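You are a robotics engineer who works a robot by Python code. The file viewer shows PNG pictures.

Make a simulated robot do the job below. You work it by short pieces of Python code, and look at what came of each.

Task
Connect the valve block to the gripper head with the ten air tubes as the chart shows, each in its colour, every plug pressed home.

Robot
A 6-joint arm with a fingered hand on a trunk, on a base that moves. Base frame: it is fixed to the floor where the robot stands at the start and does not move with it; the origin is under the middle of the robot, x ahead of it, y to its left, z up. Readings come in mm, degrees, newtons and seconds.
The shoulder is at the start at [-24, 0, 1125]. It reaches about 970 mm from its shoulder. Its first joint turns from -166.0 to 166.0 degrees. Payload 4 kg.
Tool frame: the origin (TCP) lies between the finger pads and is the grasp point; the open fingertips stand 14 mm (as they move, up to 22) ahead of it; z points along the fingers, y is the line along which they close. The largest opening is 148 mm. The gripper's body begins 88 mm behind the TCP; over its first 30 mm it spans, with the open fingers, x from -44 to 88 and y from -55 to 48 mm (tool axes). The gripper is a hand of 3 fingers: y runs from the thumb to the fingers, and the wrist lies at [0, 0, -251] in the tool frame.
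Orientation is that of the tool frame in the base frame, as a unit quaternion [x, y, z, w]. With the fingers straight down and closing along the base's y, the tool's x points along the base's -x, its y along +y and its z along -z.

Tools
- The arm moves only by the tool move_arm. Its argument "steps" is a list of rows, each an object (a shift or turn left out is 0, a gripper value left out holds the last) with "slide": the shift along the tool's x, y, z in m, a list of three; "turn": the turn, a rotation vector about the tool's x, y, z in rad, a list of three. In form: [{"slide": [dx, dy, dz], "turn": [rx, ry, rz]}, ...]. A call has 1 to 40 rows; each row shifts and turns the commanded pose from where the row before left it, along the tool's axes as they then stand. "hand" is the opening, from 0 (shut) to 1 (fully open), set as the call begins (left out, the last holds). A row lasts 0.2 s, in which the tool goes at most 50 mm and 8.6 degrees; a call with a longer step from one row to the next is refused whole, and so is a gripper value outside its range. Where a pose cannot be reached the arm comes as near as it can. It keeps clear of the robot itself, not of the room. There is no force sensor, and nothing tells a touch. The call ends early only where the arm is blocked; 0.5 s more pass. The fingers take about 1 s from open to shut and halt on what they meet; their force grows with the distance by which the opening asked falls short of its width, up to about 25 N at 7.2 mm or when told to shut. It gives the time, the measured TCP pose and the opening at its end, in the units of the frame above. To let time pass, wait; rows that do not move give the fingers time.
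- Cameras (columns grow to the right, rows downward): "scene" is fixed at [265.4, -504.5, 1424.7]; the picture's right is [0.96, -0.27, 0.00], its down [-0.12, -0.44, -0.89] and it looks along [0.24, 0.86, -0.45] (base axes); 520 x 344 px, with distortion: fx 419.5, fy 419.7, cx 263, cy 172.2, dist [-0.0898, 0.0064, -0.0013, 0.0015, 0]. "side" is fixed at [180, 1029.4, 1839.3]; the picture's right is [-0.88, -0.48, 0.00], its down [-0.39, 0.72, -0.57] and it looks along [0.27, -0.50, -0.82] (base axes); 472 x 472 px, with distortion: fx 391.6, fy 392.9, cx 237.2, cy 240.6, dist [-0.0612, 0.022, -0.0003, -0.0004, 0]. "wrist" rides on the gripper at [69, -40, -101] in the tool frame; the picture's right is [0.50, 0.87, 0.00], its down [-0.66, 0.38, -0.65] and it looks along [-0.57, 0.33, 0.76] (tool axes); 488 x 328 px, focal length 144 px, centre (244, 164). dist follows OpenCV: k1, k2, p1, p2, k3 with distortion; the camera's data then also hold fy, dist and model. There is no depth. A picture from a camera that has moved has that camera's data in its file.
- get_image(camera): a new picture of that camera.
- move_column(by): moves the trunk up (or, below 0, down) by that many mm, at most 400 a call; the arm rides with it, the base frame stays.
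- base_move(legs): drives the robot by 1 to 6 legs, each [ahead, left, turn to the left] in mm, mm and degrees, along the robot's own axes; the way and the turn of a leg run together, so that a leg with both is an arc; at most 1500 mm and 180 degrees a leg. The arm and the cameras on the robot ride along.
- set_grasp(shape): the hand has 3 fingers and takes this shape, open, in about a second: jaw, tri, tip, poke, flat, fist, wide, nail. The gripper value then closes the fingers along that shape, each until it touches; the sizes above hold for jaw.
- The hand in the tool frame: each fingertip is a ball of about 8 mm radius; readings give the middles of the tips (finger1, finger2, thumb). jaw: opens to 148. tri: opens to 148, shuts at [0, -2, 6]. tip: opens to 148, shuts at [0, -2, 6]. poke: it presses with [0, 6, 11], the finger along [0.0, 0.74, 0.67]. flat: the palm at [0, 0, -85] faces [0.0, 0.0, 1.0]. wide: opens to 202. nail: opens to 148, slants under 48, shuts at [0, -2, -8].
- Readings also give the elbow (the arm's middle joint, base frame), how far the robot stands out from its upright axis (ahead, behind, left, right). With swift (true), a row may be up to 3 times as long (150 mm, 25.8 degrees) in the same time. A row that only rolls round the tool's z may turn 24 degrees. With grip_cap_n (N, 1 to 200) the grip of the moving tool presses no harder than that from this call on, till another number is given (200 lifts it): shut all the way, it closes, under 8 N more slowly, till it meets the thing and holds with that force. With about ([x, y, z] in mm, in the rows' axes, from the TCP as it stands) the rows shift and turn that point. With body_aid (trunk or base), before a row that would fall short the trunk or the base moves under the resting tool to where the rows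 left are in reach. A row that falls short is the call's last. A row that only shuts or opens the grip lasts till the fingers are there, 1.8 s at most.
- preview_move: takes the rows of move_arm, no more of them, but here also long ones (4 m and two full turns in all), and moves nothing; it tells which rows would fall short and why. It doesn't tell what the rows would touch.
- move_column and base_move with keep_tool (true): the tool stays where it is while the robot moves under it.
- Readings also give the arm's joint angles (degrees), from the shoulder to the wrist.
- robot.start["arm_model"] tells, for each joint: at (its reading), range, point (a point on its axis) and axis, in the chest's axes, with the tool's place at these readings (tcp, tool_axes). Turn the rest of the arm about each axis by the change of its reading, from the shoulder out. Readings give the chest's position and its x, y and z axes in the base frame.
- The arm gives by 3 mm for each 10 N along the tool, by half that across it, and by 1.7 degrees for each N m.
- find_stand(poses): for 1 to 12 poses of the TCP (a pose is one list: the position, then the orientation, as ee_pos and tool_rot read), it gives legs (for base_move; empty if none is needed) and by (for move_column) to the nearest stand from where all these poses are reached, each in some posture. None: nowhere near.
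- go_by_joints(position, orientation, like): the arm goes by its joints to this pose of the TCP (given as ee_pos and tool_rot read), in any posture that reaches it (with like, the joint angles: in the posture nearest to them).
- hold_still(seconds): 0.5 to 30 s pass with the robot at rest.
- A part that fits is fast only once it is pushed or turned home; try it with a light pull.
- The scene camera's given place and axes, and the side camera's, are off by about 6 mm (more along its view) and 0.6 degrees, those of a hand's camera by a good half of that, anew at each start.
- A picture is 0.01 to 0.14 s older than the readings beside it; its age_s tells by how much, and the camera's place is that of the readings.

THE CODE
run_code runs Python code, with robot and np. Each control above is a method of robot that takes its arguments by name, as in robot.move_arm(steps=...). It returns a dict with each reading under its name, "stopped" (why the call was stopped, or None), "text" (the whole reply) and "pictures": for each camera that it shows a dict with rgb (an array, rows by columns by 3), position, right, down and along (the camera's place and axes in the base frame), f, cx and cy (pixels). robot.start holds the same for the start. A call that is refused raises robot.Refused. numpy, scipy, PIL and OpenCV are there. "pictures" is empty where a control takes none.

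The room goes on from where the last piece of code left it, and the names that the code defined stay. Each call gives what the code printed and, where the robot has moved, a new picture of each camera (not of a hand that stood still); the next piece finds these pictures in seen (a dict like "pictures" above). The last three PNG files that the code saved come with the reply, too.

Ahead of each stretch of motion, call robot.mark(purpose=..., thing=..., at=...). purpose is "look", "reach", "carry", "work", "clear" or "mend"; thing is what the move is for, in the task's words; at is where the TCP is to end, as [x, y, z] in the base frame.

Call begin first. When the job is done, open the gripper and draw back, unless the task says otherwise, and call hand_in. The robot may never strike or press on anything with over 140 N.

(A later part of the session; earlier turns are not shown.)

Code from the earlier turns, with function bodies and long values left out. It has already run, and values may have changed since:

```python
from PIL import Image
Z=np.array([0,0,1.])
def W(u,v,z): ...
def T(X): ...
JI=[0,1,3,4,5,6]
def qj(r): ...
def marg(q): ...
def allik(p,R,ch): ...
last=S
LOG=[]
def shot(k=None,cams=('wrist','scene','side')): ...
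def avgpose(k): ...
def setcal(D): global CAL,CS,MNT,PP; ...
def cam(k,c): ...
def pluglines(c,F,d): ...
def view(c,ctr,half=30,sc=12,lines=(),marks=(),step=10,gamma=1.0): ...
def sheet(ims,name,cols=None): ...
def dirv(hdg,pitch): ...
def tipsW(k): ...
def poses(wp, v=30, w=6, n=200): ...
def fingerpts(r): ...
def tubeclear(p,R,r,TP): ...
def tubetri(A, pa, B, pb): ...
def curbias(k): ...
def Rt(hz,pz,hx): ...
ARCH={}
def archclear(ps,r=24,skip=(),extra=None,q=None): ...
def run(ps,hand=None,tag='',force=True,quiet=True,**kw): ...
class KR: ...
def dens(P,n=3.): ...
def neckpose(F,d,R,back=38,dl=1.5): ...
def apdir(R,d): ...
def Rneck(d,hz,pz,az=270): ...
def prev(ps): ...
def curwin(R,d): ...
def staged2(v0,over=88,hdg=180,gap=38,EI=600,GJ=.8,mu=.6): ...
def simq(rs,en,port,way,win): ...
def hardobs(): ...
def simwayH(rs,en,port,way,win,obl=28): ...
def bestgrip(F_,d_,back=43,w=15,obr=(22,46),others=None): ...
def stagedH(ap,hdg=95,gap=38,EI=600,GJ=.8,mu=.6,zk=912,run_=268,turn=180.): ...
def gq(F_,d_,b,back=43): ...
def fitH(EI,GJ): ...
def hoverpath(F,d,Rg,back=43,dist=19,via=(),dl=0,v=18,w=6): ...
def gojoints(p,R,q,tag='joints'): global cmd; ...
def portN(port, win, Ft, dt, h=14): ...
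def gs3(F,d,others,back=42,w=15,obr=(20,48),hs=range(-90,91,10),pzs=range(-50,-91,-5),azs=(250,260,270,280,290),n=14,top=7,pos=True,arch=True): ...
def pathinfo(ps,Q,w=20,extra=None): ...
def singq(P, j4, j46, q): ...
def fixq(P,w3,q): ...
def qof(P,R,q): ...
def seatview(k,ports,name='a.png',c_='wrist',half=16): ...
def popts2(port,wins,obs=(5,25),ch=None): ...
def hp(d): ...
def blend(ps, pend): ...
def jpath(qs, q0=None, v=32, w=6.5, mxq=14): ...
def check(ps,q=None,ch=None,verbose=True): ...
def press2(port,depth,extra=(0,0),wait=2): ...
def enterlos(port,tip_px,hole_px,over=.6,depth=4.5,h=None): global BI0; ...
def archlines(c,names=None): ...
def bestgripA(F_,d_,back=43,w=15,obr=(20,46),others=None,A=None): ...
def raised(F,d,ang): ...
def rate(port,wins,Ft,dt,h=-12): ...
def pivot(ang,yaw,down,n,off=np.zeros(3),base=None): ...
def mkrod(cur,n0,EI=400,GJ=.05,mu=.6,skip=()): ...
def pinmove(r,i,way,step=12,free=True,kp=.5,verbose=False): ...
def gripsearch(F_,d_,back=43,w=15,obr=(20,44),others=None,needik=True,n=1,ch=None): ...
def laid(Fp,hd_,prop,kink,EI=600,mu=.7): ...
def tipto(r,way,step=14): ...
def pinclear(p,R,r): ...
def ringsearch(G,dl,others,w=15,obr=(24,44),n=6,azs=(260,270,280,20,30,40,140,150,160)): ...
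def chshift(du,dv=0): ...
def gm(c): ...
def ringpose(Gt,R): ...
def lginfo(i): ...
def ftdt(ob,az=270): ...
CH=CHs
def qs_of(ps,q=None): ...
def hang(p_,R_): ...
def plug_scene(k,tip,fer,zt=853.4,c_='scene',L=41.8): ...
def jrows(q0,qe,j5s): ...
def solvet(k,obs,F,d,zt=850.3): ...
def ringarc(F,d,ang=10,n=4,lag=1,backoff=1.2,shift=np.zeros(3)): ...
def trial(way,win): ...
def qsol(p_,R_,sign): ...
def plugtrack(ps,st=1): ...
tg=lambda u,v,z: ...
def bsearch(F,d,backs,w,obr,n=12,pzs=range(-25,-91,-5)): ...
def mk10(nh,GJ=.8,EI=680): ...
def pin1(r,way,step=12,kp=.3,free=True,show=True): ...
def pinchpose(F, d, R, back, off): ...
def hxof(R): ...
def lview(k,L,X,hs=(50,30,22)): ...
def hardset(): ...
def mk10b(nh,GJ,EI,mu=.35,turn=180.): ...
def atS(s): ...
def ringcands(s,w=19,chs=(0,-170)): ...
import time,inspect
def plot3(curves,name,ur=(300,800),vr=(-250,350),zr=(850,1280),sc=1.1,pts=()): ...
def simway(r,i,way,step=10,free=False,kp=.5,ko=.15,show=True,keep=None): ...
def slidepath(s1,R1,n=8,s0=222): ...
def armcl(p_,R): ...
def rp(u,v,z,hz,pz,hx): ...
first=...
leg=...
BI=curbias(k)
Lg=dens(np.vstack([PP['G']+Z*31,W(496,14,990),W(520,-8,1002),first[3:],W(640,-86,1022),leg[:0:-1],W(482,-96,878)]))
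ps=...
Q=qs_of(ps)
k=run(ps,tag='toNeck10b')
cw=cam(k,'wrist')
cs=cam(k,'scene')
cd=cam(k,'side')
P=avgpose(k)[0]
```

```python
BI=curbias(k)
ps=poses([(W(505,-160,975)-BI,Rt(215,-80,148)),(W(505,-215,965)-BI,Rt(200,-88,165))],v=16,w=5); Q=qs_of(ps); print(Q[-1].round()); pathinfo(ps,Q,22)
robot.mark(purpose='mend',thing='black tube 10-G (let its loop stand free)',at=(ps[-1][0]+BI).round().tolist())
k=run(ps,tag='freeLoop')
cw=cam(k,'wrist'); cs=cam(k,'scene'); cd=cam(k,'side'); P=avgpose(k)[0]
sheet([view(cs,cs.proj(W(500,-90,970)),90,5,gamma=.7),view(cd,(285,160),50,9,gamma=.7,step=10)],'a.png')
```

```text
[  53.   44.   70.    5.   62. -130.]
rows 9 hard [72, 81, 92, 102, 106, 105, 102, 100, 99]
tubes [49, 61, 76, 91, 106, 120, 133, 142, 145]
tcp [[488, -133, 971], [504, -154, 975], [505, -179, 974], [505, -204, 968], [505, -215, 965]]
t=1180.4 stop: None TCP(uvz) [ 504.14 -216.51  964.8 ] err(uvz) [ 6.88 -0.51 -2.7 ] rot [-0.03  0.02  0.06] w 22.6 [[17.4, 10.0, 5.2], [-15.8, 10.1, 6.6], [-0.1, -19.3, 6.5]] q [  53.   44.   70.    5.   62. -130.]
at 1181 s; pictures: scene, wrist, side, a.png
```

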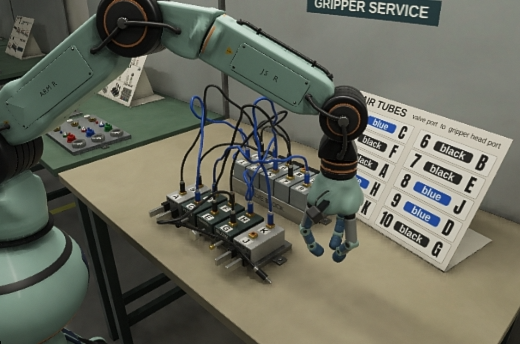

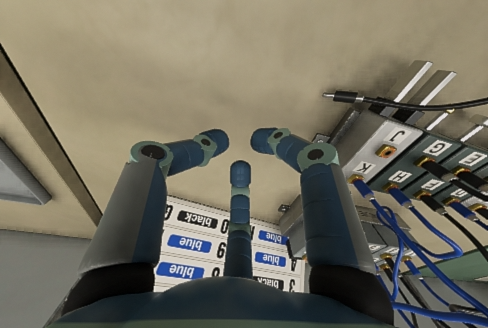

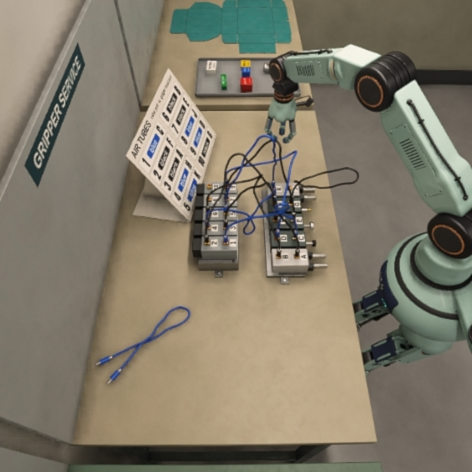

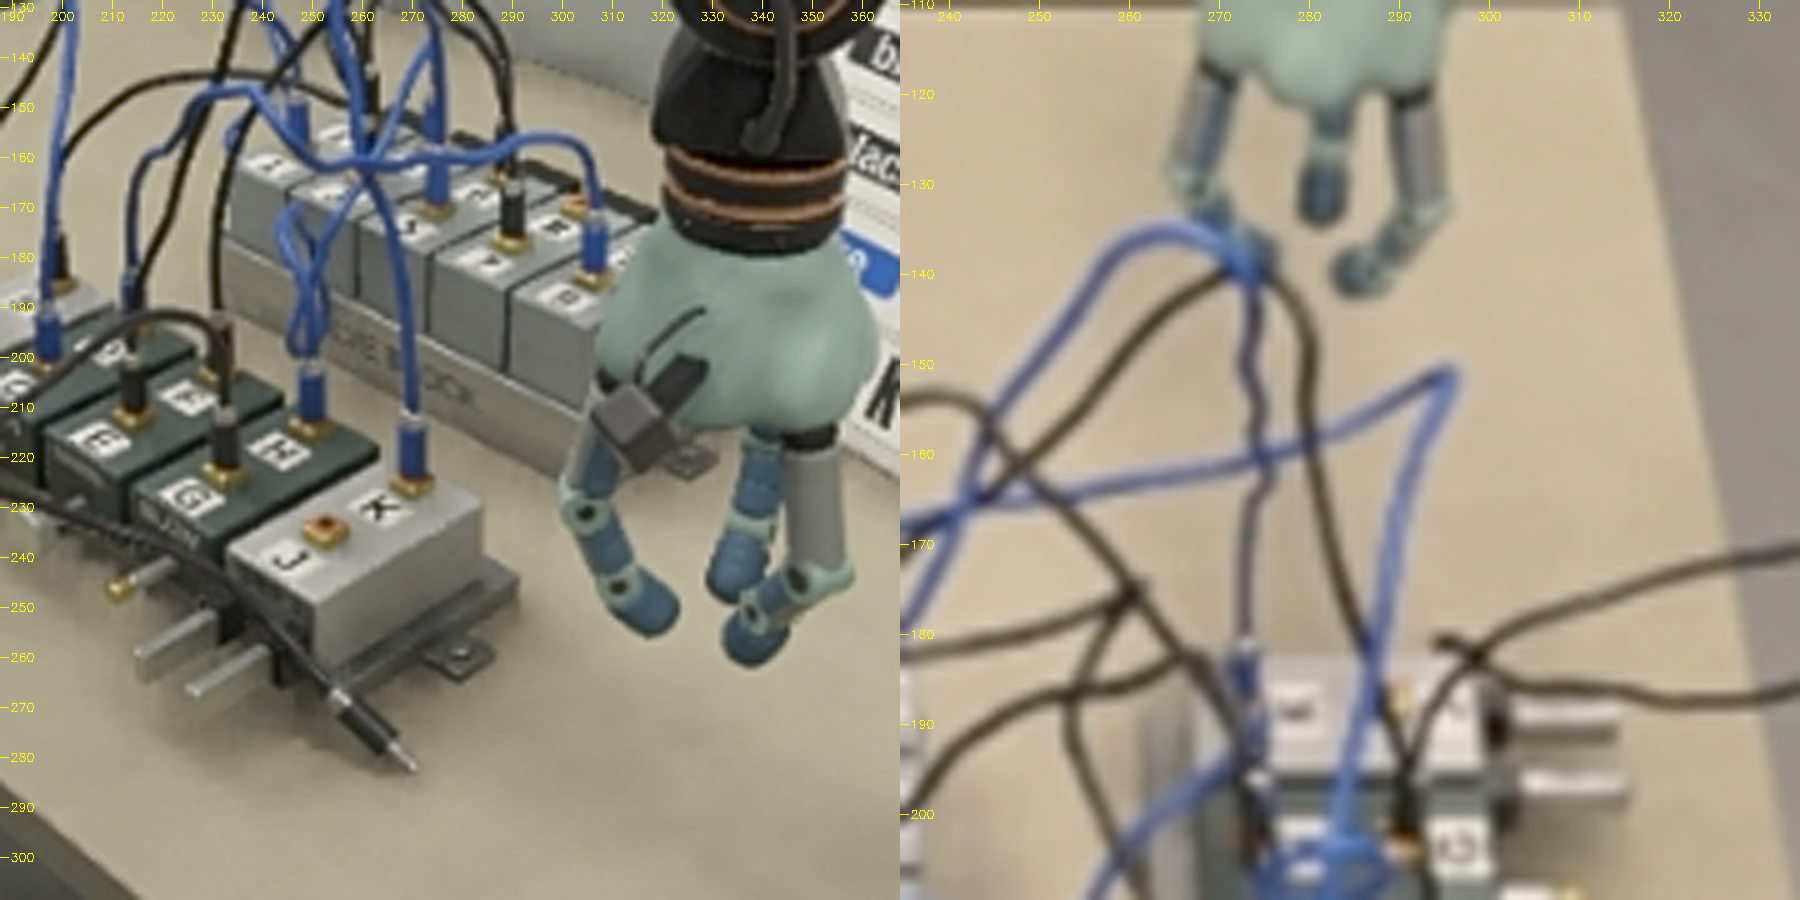

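```python
time.sleep(1.5); k=shot(); cw=cam(k,'wrist'); cs=cam(k,'scene'); cd=cam(k,'side')
sheet([view(cs,(256,268),22,18,gamma=.7,step=5),view(cw,(350,98),40,10,gamma=.7,step=5)],'a.png')
sheet([view(cs,(190,225),65,7,gamma=.7),view(cd,(322,185),45,10,gamma=.7)],'b.png')
```

```text
at 1181 s; pictures: a.png, b.png
```

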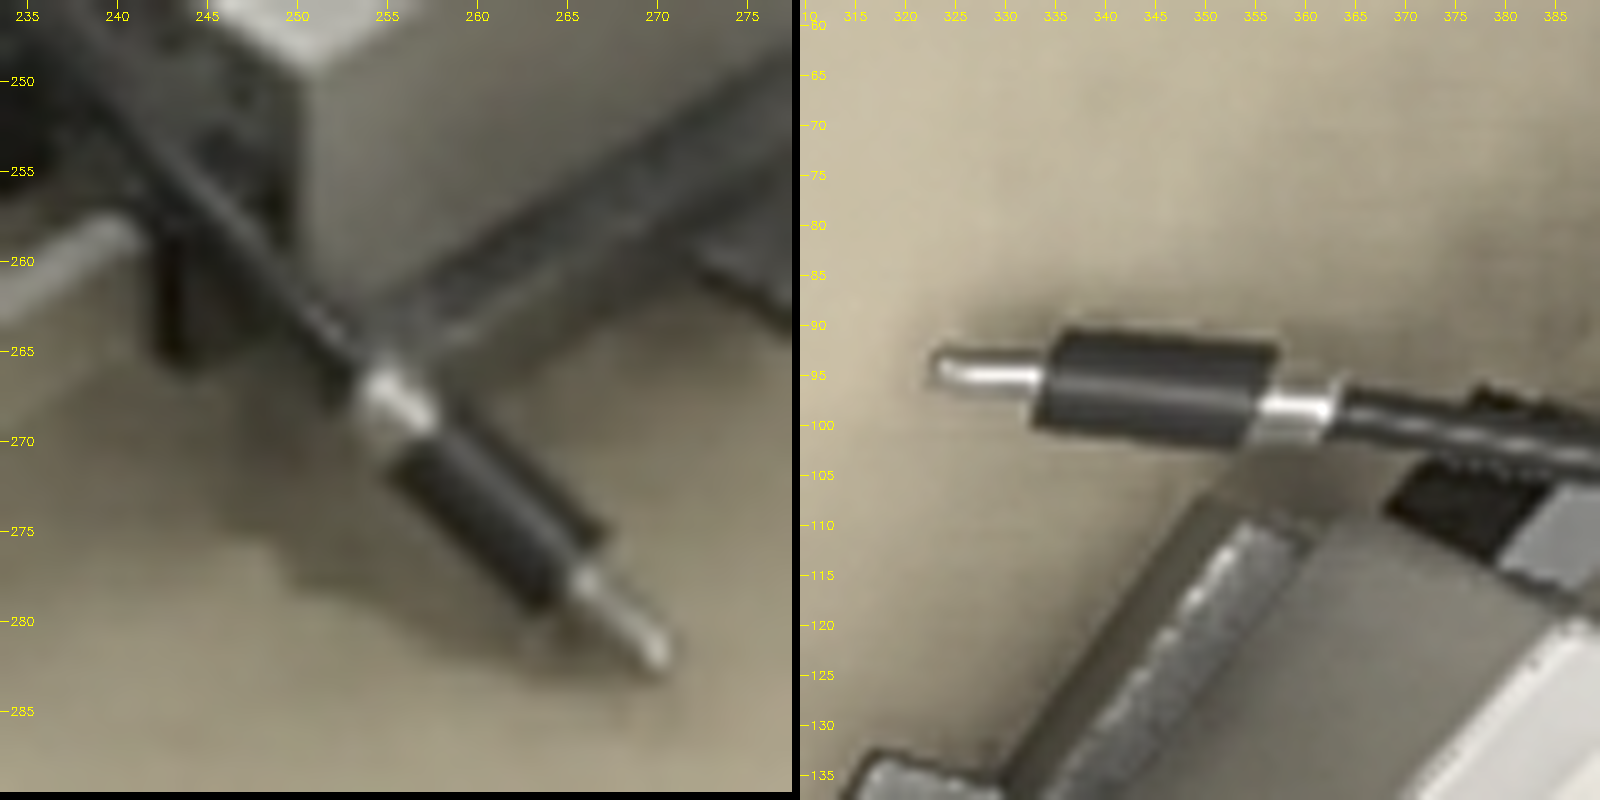

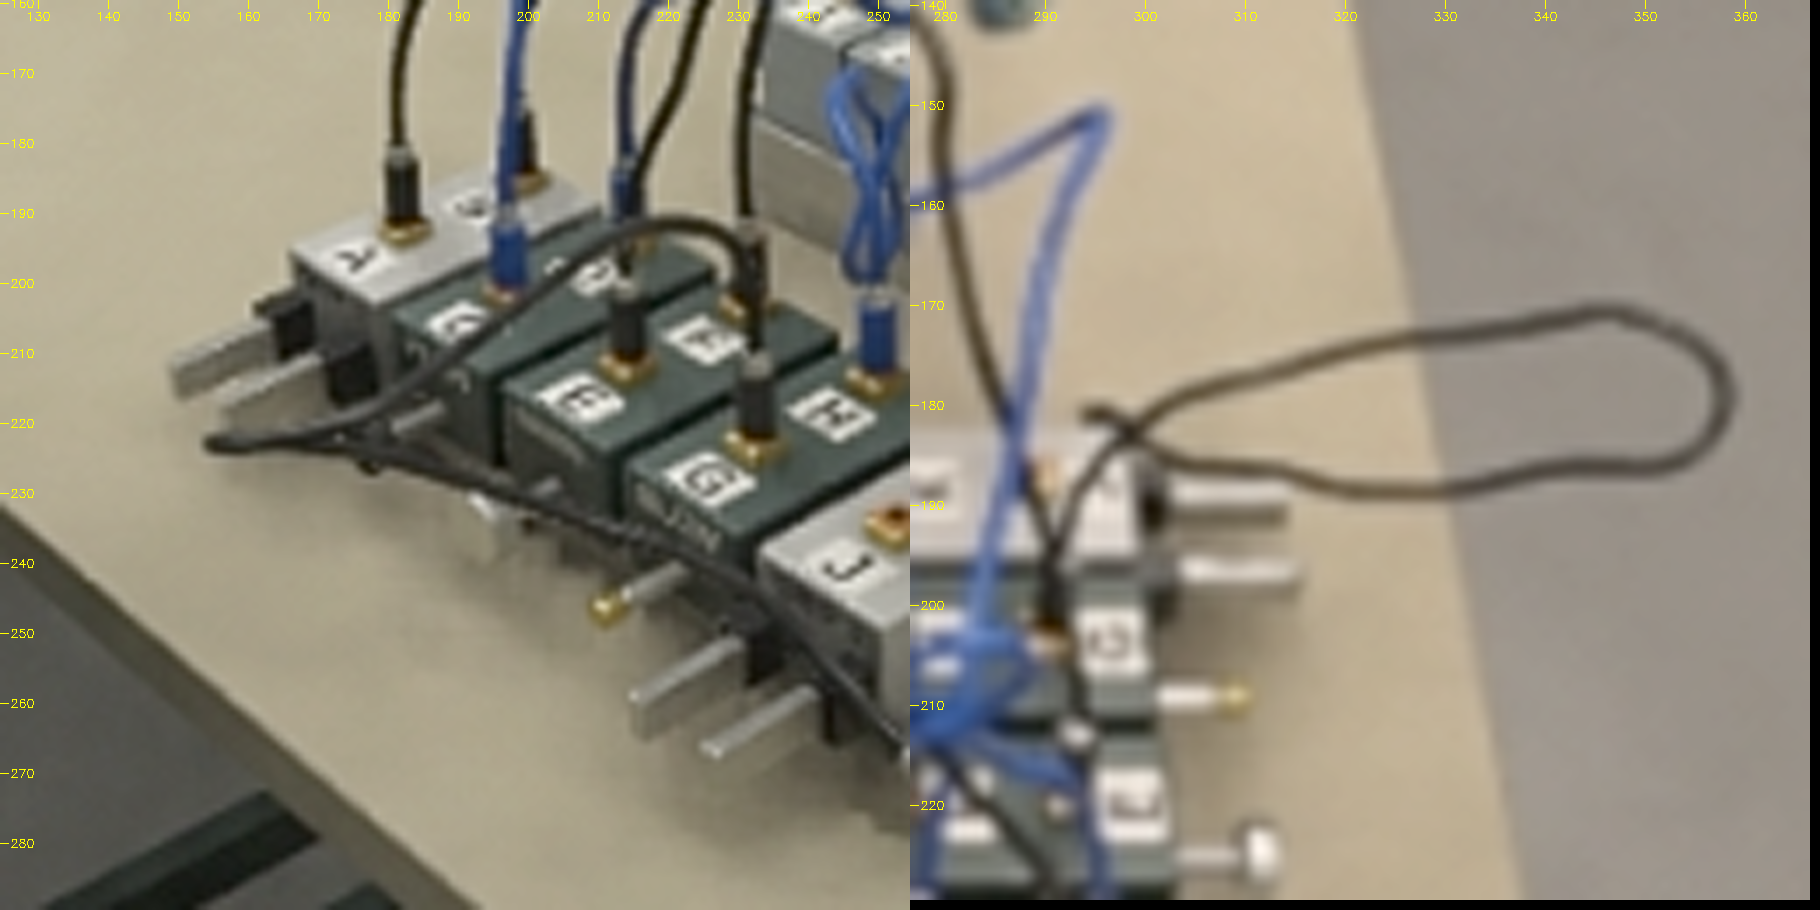

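```python
a=np.array
F,d=solvet(k,[('scene','tip',a([270.4,282.3]),.4),('scene','fer',a([255.3,268.2]),.4),('scene','front',a([265.4,277.4]),.5),('wrist','tip',a([322.7,94.2])),('wrist','front',a([334.3,95.3])),('wrist','rear',a([355.3,97.3])),('wrist','end',a([362.6,98.3]))],W(450,-108,860),dirv(285,-28))
leg=tubetri(cs,[(248,261),(240,252),(232,244),(220,238),(205,233),(190,228),(175,224),(160,223)],cd,[(298,182),(301,184.5),(305,186),(313,186.5),(320,188.5),(330,188.7),(342,186.5),(352,186),(357,183),(358.5,179)])
first=tubetri(cs,[(232,203),(228,194),(219,191),(207,195),(195,205),(182,215),(168,221),(158,222)],cd,[(291,198),(292,190),(297,184),(303,179.5),(315,176.3),(326,173.5),(338,172),(346,170.7),(353,173),(358,177)])
Lg=dens(np.vstack([PP['G']+Z*31,first,leg[::-1]]))
gs3(F,d,dens(np.vstack([first,leg[:1:-1]])),back=42.5,obr=(22,46),hs=range(-60,61,10),n=8)
```

```text
res [ 1.1 -0.6 -0.6  0.   0.3 -0.  -0.4 -0.8 -0.4 -0.3  1.2  0.6 -0.   0.1 -0.4]
[ 450.6 -105.6  859.6] (285, -29)
(248, 261) [439. -67. 886.] 0.1
(240, 252) [434. -49. 901.] 0.1
(232, 244) [428. -33. 916.] 0.1
(220, 238) [411. -17. 931.] 0.1
(205, 233) [390.   3. 944.] 0.0
(190, 228) [365.  18. 960.] 0.1
(175, 224) [338.  26. 978.] 0.1
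(160, 223) [311.  34. 990.] 0.1
(232, 203) [488.  34. 958.] 0.1
(228, 194) [491.  50. 973.] 0.0
(219, 191) [ 445.   22. 1010.] 0.1
(207, 195) [ 411.   16. 1017.] 0.1
(195, 205) [ 374.    5. 1014.] 0.2
(182, 215) [ 338.   -3. 1012.] 0.1
(168, 221) [ 310.    1. 1010.] 0.1
(158, 222) [ 297.   14. 1008.] 0.0
   (-6.6, -3.6, 7.3, 44, 335, -55, 250, ('head', 'f1.6')) [[58, 28, 136, 128, 30, 118], [58, 28, 136, -52, -30, -62]] [69]
   (-8.0, -5.1, 2.6, 42, 335, -50, 250, ('rail', 'f0.0')) [[59, 30, 138, -46, -38, -64], [59, 30, 138, 134, 38, 116]] [75]
   (-8.4, -6.2, -1.3, 38, 325, -55, 250, ('head', 'f1.6')) [[54, 27, 138, -35, -28, -76], [54, 27, 138, 145, 28, 104]] [64]
   (-8.4, -6.3, 2.6, 42, 335, -50, 260, ('head', 'f1.5')) [[59, 30, 138, -46, -38, -74], [59, 30, 138, 134, 38, 106]] [72]
   (-8.8, -5.5, 8.2, 45, 335, -60, 250, ('head', 'f1.6')) [[56, 27, 133, 118, 24, 125], [56, 27, 133, -62, -24, -55]] [64]
   (-9.6, -8.5, -8.2, 36, 325, -50, 260, ('head', 'f1.6')) [[55, 29, 140, -30, -37, -87], [55, 29, 140, 150, 37, 93]] [67]
   (-10.1, -5.3, -8.2, 36, 325, -50, 250, ('rail', 'f0.0')) [[55, 29, 140, -30, -37, -77], [55, 29, 140, 150, 37, 103]] [69]
   (-10.2, -10.2, -7.3, 33, 315, -55, 270, ('head', 'f1.7')) [[50, 27, 139, -17, -26, -114], [50, 27, 139, 163, 26, 66]] [59]
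at 1181 s; pictures: none, as the robot has not moved
```

```python
def jawclear(p,R,r):
    H=fingerpts(r); X=T(p+H[:,:3]@R.T); o=[]
    for lo,hi in [((398,v-3,871),(445,v+3,887)) for v in (-17,-47)]+[((436,v-8,864),(456,v+8,892)) for v in (-17,-47)]+[((455,-58,850),(551,250,906)),((452,-68,850),(567,258,862)),((495,-92,850),(522,-66,857)),((335,-500,818),(1040,690,850.3)),((478,-40,900),(494,-24,914)),((530,-40,900),(546,-24,945))]:
        o.append((np.linalg.norm(np.maximum(0,np.maximum(np.array(lo)-X,X-np.array(hi))),axis=1)-H[:,3]).min())
    return round(float(min(o)),1),int(np.argmin(o))
Lp=dens(np.vstack([F,F-31*d,leg])); sP=np.r_[0,np.cumsum(np.linalg.norm(np.diff(Lp,axis=0),axis=1))]
def legat(b):
    i=int(np.searchsorted(sP,b)); t=Lp[max(i-6,0)]-Lp[i+6]; return Lp[i],t/np.linalg.norm(t)
for b in (60,70,80,90,100): print(b,T(legat(b)[0]).round(),hp(legat(b)[1]))
F2=W(452,-136,858); d2=dirv(290,-23); q0=qj(last); res=[]
for hz in range(250,341,10):
    for pz in range(-45,-76,-5):
        for az in (250,260,270,280,290):
            R=Rneck(d2,hz,pz,az); ob=np.degrees(np.arccos(d2@R[:,2]))
            if not 24<=ob<=43: continue
            p,_=neckpose(F2,d2,R,back=42.5,dl=.8); c2=jawclear(p,R,15.7)
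            if c2[0]<0: continue
            G_,t_=legat(88); c1=jawclear(G_-6*R[:,2],R,16); tl=float(tubeclear(G_-6*R[:,2],R,16,Lg))
            qs=[q.round().astype(int).tolist() for q in allik(p,R,CH) if marg(q).min()>0]
            res.append((round(min(c1[0],c2[0],2*tl,6)-abs(az-270)*.06-max(0,ob-34)*.15,1),hz,pz,az,round(ob),round(np.degrees(np.arccos(t_@R[:,2]))),c1,c2,round(tl,1),qs))
res.sort(reverse=True)
for x in res[:14]: print(x)
```

```text
60 [437. -58. 893.] (285, -40)
70 [434. -49. 901.] (286, -39)
80 [432. -43. 907.] (291, -39)
90 [430. -36. 913.] (299, -39)
100 [424. -29. 920.] (310, -36)
(np.float64(-62.2), 330, -45, 270, 39, 24, (6.8, 0), (4.6, 1), -30.7, [[61, 34, 137, -39, -45, -99], [61, 34, 137, 141, 45, 81]])
(np.float64(-62.8), 330, -45, 280, 39, 24, (7.0, 0), (1.7, 4), -30.7, [[61, 34, 137, -39, -45, -109], [61, 34, 137, 141, 45, 71]])
(np.float64(-63.4), 330, -45, 290, 39, 24, (8.1, 0), (0.1, 4), -30.7, [[61, 34, 137, -39, -45, -119], [61, 34, 137, 141, 45, 61]])
(np.float64(-77.3), 330, -50, 270, 41, 24, (8.7, 0), (4.1, 4), -38.1, [[60, 32, 135, -43, -36, -99], [60, 32, 135, 137, 36, 81]])
(np.float64(-77.9), 330, -50, 260, 41, 24, (8.4, 0), (1.1, 1), -38.1, [[60, 32, 135, -43, -36, -89], [60, 32, 135, 137, 36, 91]])
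(np.float64(-86.9), 320, -60, 260, 43, 25, (6.5, 4), (2.1, 4), -42.5, [[54, 28, 131, -43, -18, -95], [54, 28, 131, 137, 18, 85]])
(np.float64(-88.4), 320, -55, 260, 39, 21, (7.1, 4), (2.9, 4), -43.5, [[55, 29, 134, -32, -26, -102], [55, 29, 134, 148, 26, 78]])
at 1181 s; pictures: none, as the robot has not moved
```

```python
first=np.array([W(488,33,958),W(482,30,985),W(468,26,1002)]+list(first[2:])) if len(first)==8 else first
Lg=dens(np.vstack([PP['G']+Z*31,first,leg[::-1],F-31*d])); L1=dens(first)
def bodyclear(p,R,O):
    H=np.array([p-R[:,2]*z for z in (112,150,200,250)]+[p+R@np.array([76,-44,-110.])]); return float((np.linalg.norm(H[:,None]-O[None],axis=2).min(1)-[46,38,42,55,22]).min()-3)
for b in (58,66,74,84):
    G_,t_=legat(b); res=[]
    for hz in range(200,381,10):
        for pz in range(-45,-91,-5):
            ob=np.degrees(np.arccos(t_@dirv(hz,pz)))
            if not 20<=ob<=47: continue
            for az in (250,260,270,280,290):
                R=Rneck(t_,hz,pz,az); p=G_-6*R[:,2]; c1=jawclear(p,R,15.7)
                if c1[0]<-1: continue
                bc=bodyclear(p,R,L1); tl=float(tubeclear(p,R,15.7,Lp))
                res.append((round(min(c1[0],bc/2+2,2*tl+1,5)-abs(az-270)*.06-max(0,ob-34)*.15,1),hz%360,pz,az,round(ob),c1,round(bc),round(tl,1)))
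    res.sort(reverse=True); print(b,T(G_).round(),hp(t_))
    for x in res[:5]:
        R=Rneck(t_,*x[1:4]); print('   ',x,[q.round().astype(int).tolist() for q in allik(G_-6*R[:,2],R,CH) if marg(q).min()>0])
```

```text
58 [437. -58. 893.] (285, -40)
66 [436. -54. 897.] (285, -39)
74 [434. -47. 903.] (287, -39)
    (np.float64(-0.1), 320, -80, 290, 42, (3.3, 3), 2, 0.7) [[48, 22, 124, 21, 20, 171], [49, 22, 124, -159, -20, -9]]
    (np.float64(-0.4), 340, -75, 290, 43, (3.0, 4), 0, 0.6) [[52, 22, 127, 46, 19, 151], [52, 22, 127, -134, -19, -29]]
    (np.float64(-0.5), 310, -80, 290, 42, (2.9, 3), 0, 0.8) []
    (np.float64(-0.6), 330, -80, 290, 44, (3.5, 4), 4, 0.5) [[50, 23, 124, 26, 21, 167], [50, 23, 124, -154, -21, -13]]
    (np.float64(-0.9), 350, -70, 290, 44, (2.0, 1), 0, 0.4) [[56, 23, 128, 65, 22, 135], [56, 23, 128, -115, -22, -45]]
84 [432. -40. 909.] (294, -39)
    (np.float64(-0.5), 300, -85, 290, 46, (4.5, 4), 2, 0.7) [[47, 22, 121, 10, 27, 172]]
    (np.float64(-0.5), 290, -85, 290, 46, (4.2, 4), 1, 0.7) []
    (np.float64(-0.5), 280, -85, 290, 46, (4.0, 4), 1, 0.7) []
    (np.float64(-0.6), 330, -80, 270, 43, (4.6, 4), -3, 0.1) [[49, 21, 125, -155, -22, 0]]
    (np.float64(-0.6), 310, -85, 290, 46, (4.7, 4), 3, 0.7) [[47, 22, 121, 12, 27, 170]]
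at 1181 s; pictures: none, as the robot has not moved
```

```python
for b in (72,78):
    G_,t_=legat(b); res=[]
    for hz in range(280,371,10):
        for pz in range(-68,-87,-3):
            ob=np.degrees(np.arccos(t_@dirv(hz,pz)))
            if not 20<=ob<=45: continue
            for az in (30,40,50):
                R=Rneck(t_,hz,pz,az); p=G_-6*R[:,2]; c1=jawclear(p,R,15.7)
                if c1[0]<0: continue
                bc=bodyclear(p,R,L1); tl=float(tubeclear(p,R,15.7,Lp))
                res.append((round(min(c1[0],bc/2+2,2*tl+1,5)-abs(az-30)*.04-max(0,ob-34)*.15,1),hz%360,pz,az,round(ob),c1,round(bc),round(tl,1)))
    res.sort(reverse=True); print(b,T(G_).round(),hp(t_))
    for x in res[:5]:
        R=Rneck(t_,*x[1:4]); qs=[q for q in allik(G_-6*R[:,2],R,CH) if marg(q).min()>0]; print('   ',x,round(hxof(R)),[q.round().astype(int).tolist() for q in qs],archclear([(G_-6*R[:,2]+Z*z_,R) for z_ in (0,30,60)],16,q=qs[0]))
e_=np.array([np.cos(np.radians(30)),np.sin(np.radians(30)),0]); dt0=e_*np.sin(np.radians(32))+Z*np.cos(np.radians(32)); Ft0=Z*6+76*dt0
rate('10',[30,45,60,75],Ft0,dt0); rate('10',[30,45,60,75],Z*6+36*dt0,dt0)
```

```text
72 [434. -49. 901.] (286, -39)
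    (np.float64(-0.6), 340, -77, 50, 44, (1.7, 3), 5, 0.4) 326 [[52, 23, 125, 38, 21, 38], [52, 23, 125, -142, -21, -142]] [10, 1, 8]
    (np.float64(-0.8), 340, -74, 50, 43, (1.3, 1), 1, 0.6) 324 [[53, 22, 127, 50, 19, 28], [53, 22, 127, -130, -19, -152]] [12, 2, 10]
    (np.float64(-0.9), 330, -77, 50, 42, (1.1, 3), 2, 0.7) 327 [[50, 22, 126, 35, 18, 41], [50, 22, 126, -145, -18, -139]] [7, -4, 4]
    (np.float64(-1.1), 330, -74, 50, 40, (1.1, 4), -3, 0.9) 324 [[51, 22, 128, 48, 15, 30], [51, 22, 128, -132, -15, -150]] [7, -3, 4]
    (np.float64(-1.3), 330, -80, 50, 44, (1.0, 3), 6, 0.5) 329 [[50, 23, 123, 26, 21, 48], [50, 23, 123, -154, -21, -132]] [8, -4, 6]
78 [433. -45. 905.] (289, -39)
    (np.float64(0.1), 340, -77, 50, 43, (4.9, 4), 1, 0.6) 329 [[51, 22, 126, 38, 21, 35], [51, 22, 126, -142, -21, -145]] [2, -7, 3]
    (np.float64(0.1), 330, -80, 50, 43, (5.0, 4), 2, 0.7) 333 [[49, 22, 124, 25, 21, 45], [49, 22, 124, -155, -21, -135]] [0, -13, 1]
    (np.float64(0.1), 290, -83, 50, 44, (2.7, 4), 1, 0.7) 339 [[46, 23, 121, 6, 24, 60]] [1, -23, 3]
    (np.float64(0.1), 280, -83, 50, 44, (2.3, 4), 1, 0.7) 340 [[45, 23, 121, 3, 25, 62]] [0, -22, 2]
    (np.float64(0.0), 320, -80, 40, 42, (2.6, 4), -1, 0.4) 324 [[48, 22, 124, 21, 20, 59], [48, 22, 124, -159, -20, -121]] [6, -3, 8]
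30 {} (37.5, 'plug9', 'f0.5') [[37, 37, 74, 42, 56, 151], [37, 37, 74, -138, -56, -29]]
45 {} (41.8, 'plug9', 'f0.2') [[38, 43, 63, 40, 69, 142], [38, 43, 63, -140, -69, -38]]
60 {} (45.5, 'plug9', 'f0.0') [[38, 51, 48, 37, 82, 134], [38, 51, 48, -143, -82, -46]]
75 {} (48.9, 'plug9', 'f0.0') [[37, 65, 19, 35, 101, 131], [37, 65, 19, -145, -101, -49]]
30 {} (11.1, 'plug9', 'f0.7') [[37, 40, 76, 44, 53, 148], [37, 40, 76, -136, -53, -32]]
45 {} (19.5, '10', 'f0.0') [[38, 46, 65, 41, 65, 139], [38, 46, 65, -139, -65, -41]]
60 {} (19.7, '10', 'f0.0') [[38, 53, 51, 37, 78, 132], [38, 53, 51, -143, -78, -48]]
75 no reach
at 1181 s; pictures: none, as the robot has not moved
```

```python
BI=curbias(k); G_,t_=legat(75); RG=Rneck(t_,342,-77,47); w_=t_-(t_@RG[:,2])*RG[:,2]; w_/=np.linalg.norm(w_); pG=G_+1.2*w_-6*RG[:,2]; hov=pG+apdir(RG,t_)*24
print(T(pG).round(),T(hov).round(),hxof(RG),jawclear(pG,RG,16))
ps=poses([(W(490,-200,965)-BI,Rt(200,-89,110)),(W(465,-165,960)-BI,Rt(330,-86,40)),(W(440,-105,948)-BI,Rt(342,-79,-15)),(hov-BI,RG)],v=24,w=8); Q=qs_of(ps)
print(np.round(Q[::4]).astype(int).tolist()); pathinfo(ps,Q,16); print([int(tubeclear(a+BI,b,16,Lg)) for a,b in ps]); print([int(bodyclear(a+BI,b,L1)) for a,b in ps]); prev(ps)
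```

```text
[433. -48. 909.] [429. -54. 932.] 324.3908868291579 (2.3, 4)
[[53, 44, 70, 5, 62, -126], [54, 42, 74, 5, 61, -95], [54, 39, 79, 7, 57, -65], [54, 35, 86, 9, 52, -35], [55, 31, 95, 12, 46, -6], [56, 27, 106, 19, 38, 18], [54, 21, 120, 30, 27, 40]]
rows 27 hard [99, 99, 99, 99, 99, 99, 100, 100, 99, 99, 98, 98, 97, 96, 95, 94, 89, 81, 74, 66, 59, 51, 41, 29, 19, 15, 14]
tubes [146, 144, 138, 132, 127, 123, 115, 102, 89, 77, 66, 56, 48, 41, 36, 33, 32, 31, 32, 33, 34, 34, 32, 27, 18, 12, 9]
tcp [[504, -215, 965], [500, -212, 965], [496, -207, 965], [491, -201, 965], [486, -195, 965], [480, -188, 964], [475, -181, 963], [469, -172, 961], [462, -160, 959], [455, -146, 957], [448, -129, 953], [441, -107, 949], [433, -73, 938], [429, -54, 932]]
[145, 142, 140, 138, 136, 134, 132, 130, 127, 119, 112, 107, 103, 100, 99, 97, 91, 85, 78, 72, 65, 57, 48, 36, 20, 10, 6]
[203, 201, 196, 182, 170, 158, 147, 136, 127, 119, 112, 107, 103, 100, 99, 98, 98, 99, 101, 102, 99, 87, 73, 56, 35, 20, 14]
preview: every row is in reach | fingertips at the last pose, as now bent (base frame): [[418.0, 152.0, 929.0], [386.0, 156.0, 922.0], [404.0, 183.0, 928.0]]
at 1181 s; pictures: scene, wrist, side
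```

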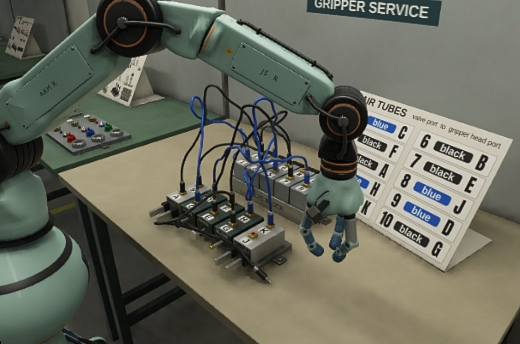

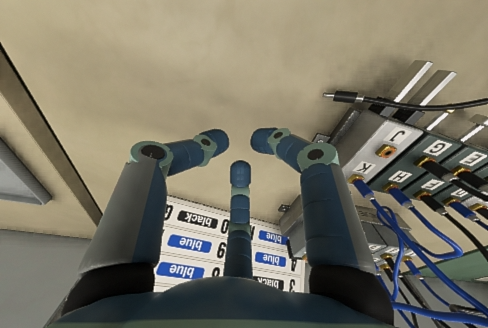

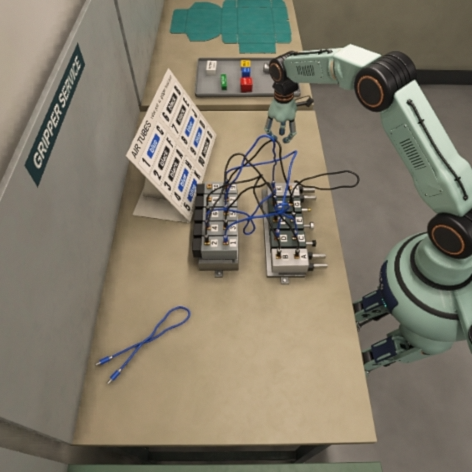

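```python
robot.mark(purpose='reach',thing='black tube 10-G (free plug by its neck)',at=pG.round().tolist())
k=run(ps,hand=16/148,tag='hoverLeg10')
cw=cam(k,'wrist'); cs=cam(k,'scene'); cd=cam(k,'side'); P=avgpose(k)[0]
sheet([view(cw,cw.proj(G_),50,8,lines=[cw.proj(Lp[:90])]+pluglines(cw,F,d),gamma=.7),view(cs,cs.proj(G_+Z*10),40,10,lines=[cs.proj(Lp)],gamma=.7)],'a.png')
```

```text
Traceback (most recent call last):
  File "code184", line 3, in run
    k=_run0(ps,hand=hand,tag=tag,force=force,quiet=quiet,**kw); shot(k); return k
  File "code113", line 5, in run
    ok,md,cl,q=check(ps,verbose=not quiet)
               ~~~~~^^^^^^^^^^^^^^^^^^^^^^
  File "code651", line 6, in check
    okk&=ok; md=max(md,np.abs(q2-q).max()); q=q2; mm=min(mm,marg(q).min()); cl=min(cl,clear(p,R,q,ch)); j5=min(j5,abs(q[4]))
                                                            ~~~~^^^
  File "code5", line 32, in marg
    def marg(q): return np.minimum(q-RG[:,0],RG[:,1]-q)
                                   ~^~~~~~~~
ValueError: operands could not be broadcast together with shapes (6,) (3,)
at 1181 s; pictures: none, as the robot has not moved
```

```python
Rg10=RG.copy(); am=robot.start['arm_model']; print(type(am),JI)
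js=am['joints'] if 'joints' in am else am
print(js if not isinstance(js,dict) else {a:b for a,b in js.items()})
```

```text
<class 'dict'> [0, 1, 3, 4, 5, 6]
{'at': [2.01, -9.84, 0.0, 103.11, 0.27, 79.11, -92.05], 'range': [[-164.0, 164.0], [-84.0, 118.0], [0.0, 0.0], [2.0, 147.0], [-164.0, 164.0], [-115.0, 115.0], [-172.0, 172.0]], 'point': [[30.0, 0.0, -167.5], [30.0, 0.0, 0.0], [10.8, 0.7, 110.7], [3.5, 0.9, 375.4], [116.0, -3.0, 407.0], [350.5, -11.3, 393.6], [359.8, -11.3, 324.2]], 'axis': [[0.0, 0.0, -1.0], [0.0352, 0.9994, 0.0], [0.0, 0.0, 0.0], [0.0352, 0.9994, 0.0], [0.9978, -0.0351, -0.0571], [0.0354, 0.9994, 0.0047], [0.1326, -0.0001, -0.9912]], 'slides': [False, False, False, False, False, False, False], 'tcp': [383.7, -11.3, 145.2], 'tool_axes': [[-0.9912, 0.0, -0.1326], [0.0, 1.0, -0.0001], [0.1326, -0.0001, -0.9912]]}
at 1181 s; pictures: none, as the robot has not moved
```

```python
RG=np.array(js['range'])[JI]
robot.mark(purpose='reach',thing='black tube 10-G (free plug by its neck)',at=pG.round().tolist())
k=run(ps,hand=16/148,tag='hoverLeg10')
cw=cam(k,'wrist'); cs=cam(k,'scene'); cd=cam(k,'side'); P=avgpose(k)[0]
sheet([view(cw,cw.proj(G_),50,8,lines=[cw.proj(Lp[:90])]+pluglines(cw,F,d),gamma=.7),view(cs,cs.proj(G_+Z*10),40,10,lines=[cs.proj(Lp)],gamma=.7)],'a.png')
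```

```text
t=1186.8 stop: None TCP(uvz) [428.41 -53.73 931.2 ] err(uvz) [ 6.37 -0.21 -3.27] rot [-0.06 -0.16  0.05] w 15.9 [[14.1, 7.3, 7.0], [-13.8, 7.4, 5.9], [-0.2, -16.2, 6.4]] q [ 53.  20. 124.  35.  24.  43.]
at 1187 s; pictures: scene, wrist, side, a.png
```

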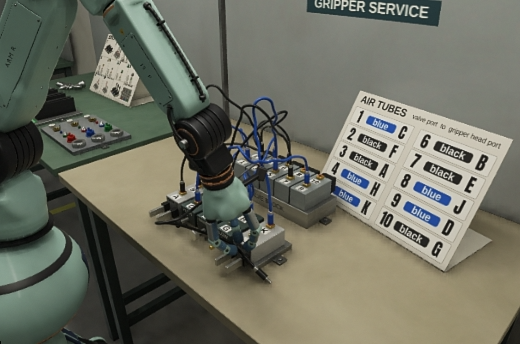

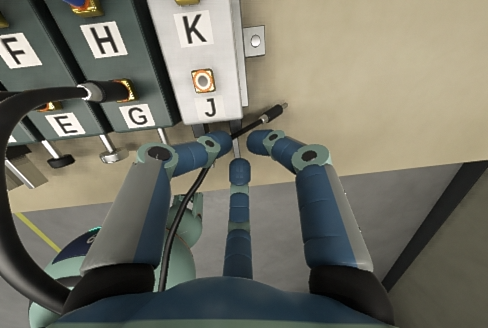

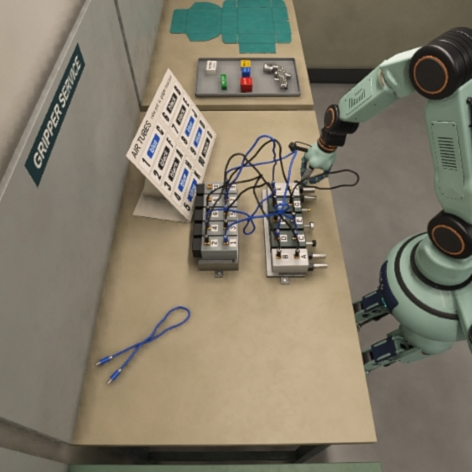

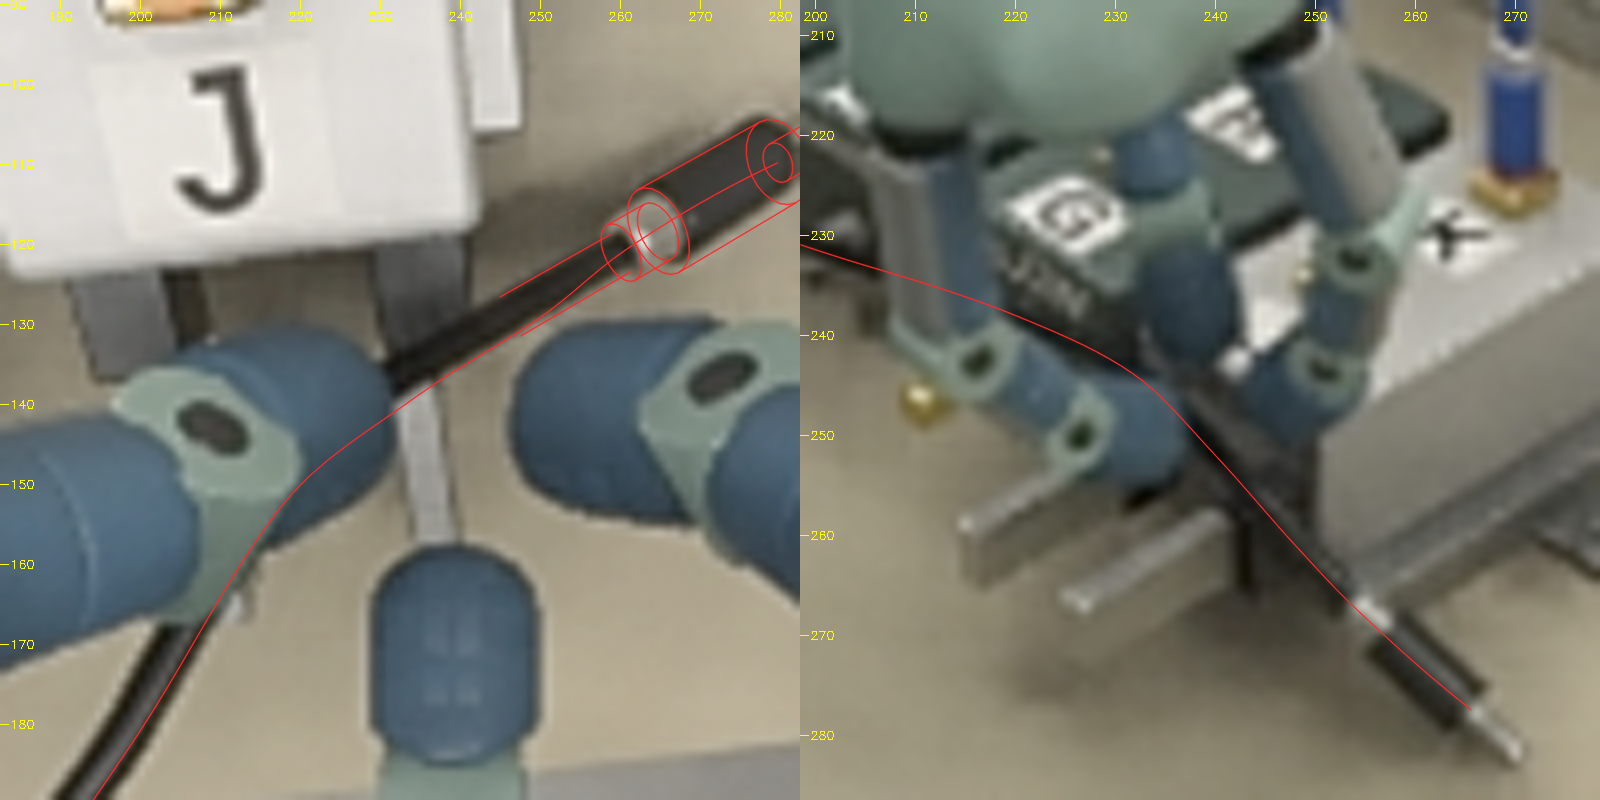

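```python
sl=[(254,266.5),(248,260.3),(240,251.7),(232,243.7),(220,238),(205,233),(190,228)]
l2=tubetri(cw,[(246,128.5),(232,136.5),(203,170),(192,187)],cs,sl)
kp0=[j for j,L in enumerate(LOG) if L['tag']=='freeLoop'][-1]; c0=cam(kp0,'wrist')
Image.fromarray(view(c0,(420,100),66,9,lines=[c0.proj(Lp[:130]),(c0.proj(dens(l2)),(40,255,40))],gamma=.7)).save('a.png')
```

```text
(246, 128.5) [440. -62. 888.] 0.1
(232, 136.5) [437. -47. 900.] 0.2
(203, 170) [417. -18. 926.] 0.0
(192, 187) [405.  -7. 934.] 0.1
at 1187 s; pictures: a.png
```

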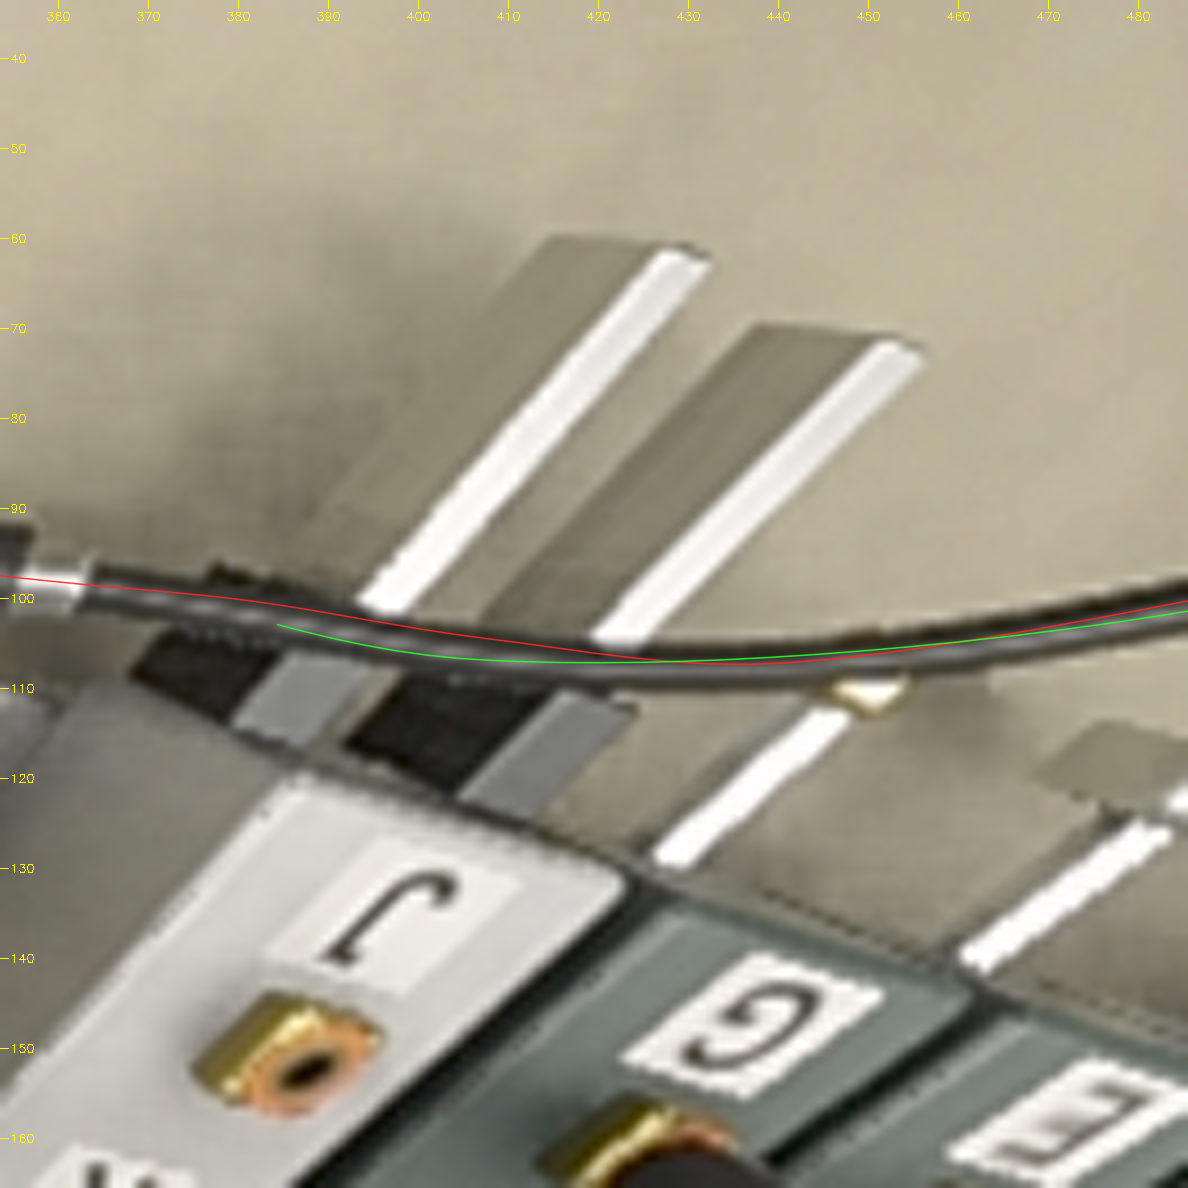

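```python
Lp=dens(np.vstack([F,F-31*d,l2[0],l2[1],W(429.5,-32.5,913.5),l2[2],l2[3],leg[4:]])); sP=np.r_[0,np.cumsum(np.linalg.norm(np.diff(Lp,axis=0),axis=1))]
res=[]
for b in (74,78,82,86):
    G_,t_=legat(b)
    for hz,pz,az in [(342,-77,47),(335,-77,40),(335,-74,40),(325,-77,35),(345,-72,40)]:
        R=Rneck(t_,hz,pz,az); w_=t_-(t_@R[:,2])*R[:,2]; w_/=np.linalg.norm(w_); n_=np.cross(R[:,2],w_)
        for dl in (0,1.5):
            for dn in (-2,-1,0,1,2):
                p=G_+dl*w_+dn*n_-6*R[:,2]; c1=jawclear(p,R,15.7); tl=min(float(tubeclear(p+apdir(R,t_)*z_,R,15.7,Lp)) for z_ in (0,5,10,15)); bc=bodyclear(p,R,L1)
                res.append((round(min(c1[0]-1,tl*2+1,bc/3+1.5),1),b,hz,pz,az,dl,dn,c1,round(tl,1),round(bc),round(np.degrees(np.arccos(t_@R[:,2])))))
res.sort(reverse=True)
for x in res[:8]: print(x)
```

```text
(1.1, 78, 342, -77, 47, 1.5, 0, (2.3, 4), 0.1, 2, 43)
(1.1, 78, 342, -77, 47, 0, 0, (2.5, 4), 0.0, 0, 43)
(0.7, 82, 342, -77, 47, 1.5, 0, (4.7, 4), 0.1, -3, 42)
(0.7, 82, 342, -77, 47, 1.5, -1, (3.9, 4), 1.1, -3, 42)
(0.7, 78, 342, -77, 47, 0, -1, (1.7, 4), 1.0, 0, 43)
(0.6, 82, 342, -77, 47, 1.5, -2, (3.1, 4), 2.0, -3, 42)
(0.6, 78, 335, -77, 40, 0, 1, (1.6, 4), 0.2, -3, 42)
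(0.5, 78, 342, -77, 47, 1.5, -1, (1.5, 4), 1.0, 2, 43)
at 1187 s; pictures: none, as the robot has not moved
```

```python
BI=curbias(k); G_,t_=legat(79.5); R=Rneck(t_,342,-77,47); w_=t_-(t_@R[:,2])*R[:,2]; w_/=np.linalg.norm(w_); n_=np.cross(R[:,2],w_); pG=G_+1.5*w_-.5*n_-6*R[:,2]
ps=poses([(pG+apdir(R,t_)*12-BI,R),(pG-BI,R)],v=7,w=3); print(len(ps),[jawclear(a+BI,b,15.9)[0] for a,b in ps],[round(float(tubeclear(a+BI,b,15.9,Lp)),1) for a,b in ps])
robot.mark(purpose='reach',thing='black tube 10-G (free plug by its neck)',at=pG.round().tolist())
k=run(ps,tag='ontoLeg10')
cw=cam(k,'wrist'); cs=cam(k,'scene'); P=avgpose(k)[0]; print(curbias(k)-BI)
sheet([view(cw,cw.proj(G_),50,8,lines=[cw.proj(Lp[:90])]+pluglines(cw,F,d),gamma=.7),view(cs,cs.proj(G_+Z*10),40,10,lines=[cs.proj(Lp)],gamma=.7)],'a.png')
```

```text
7 [16.9, 15.7, 13.4, 9.1, 5.4, 3.8, 3.4] [5.9, 4.5, 2.7, 1.0, 1.0, 1.8, 2.2]
t=1188.5 stop: None TCP(uvz) [435.76 -41.46 912.3 ] err(uvz) [ 8.63  0.92 -2.42] rot [-0.17  0.12  0.13] w 15.9 [[14.1, 7.3, 7.0], [-13.8, 7.4, 5.9], [-0.2, -16.2, 6.4]] q [ 51.  22. 126.  38.  21.  33.]
[0.95 1.24 0.8 ]
at 1189 s; pictures: scene, wrist, side, a.png
```

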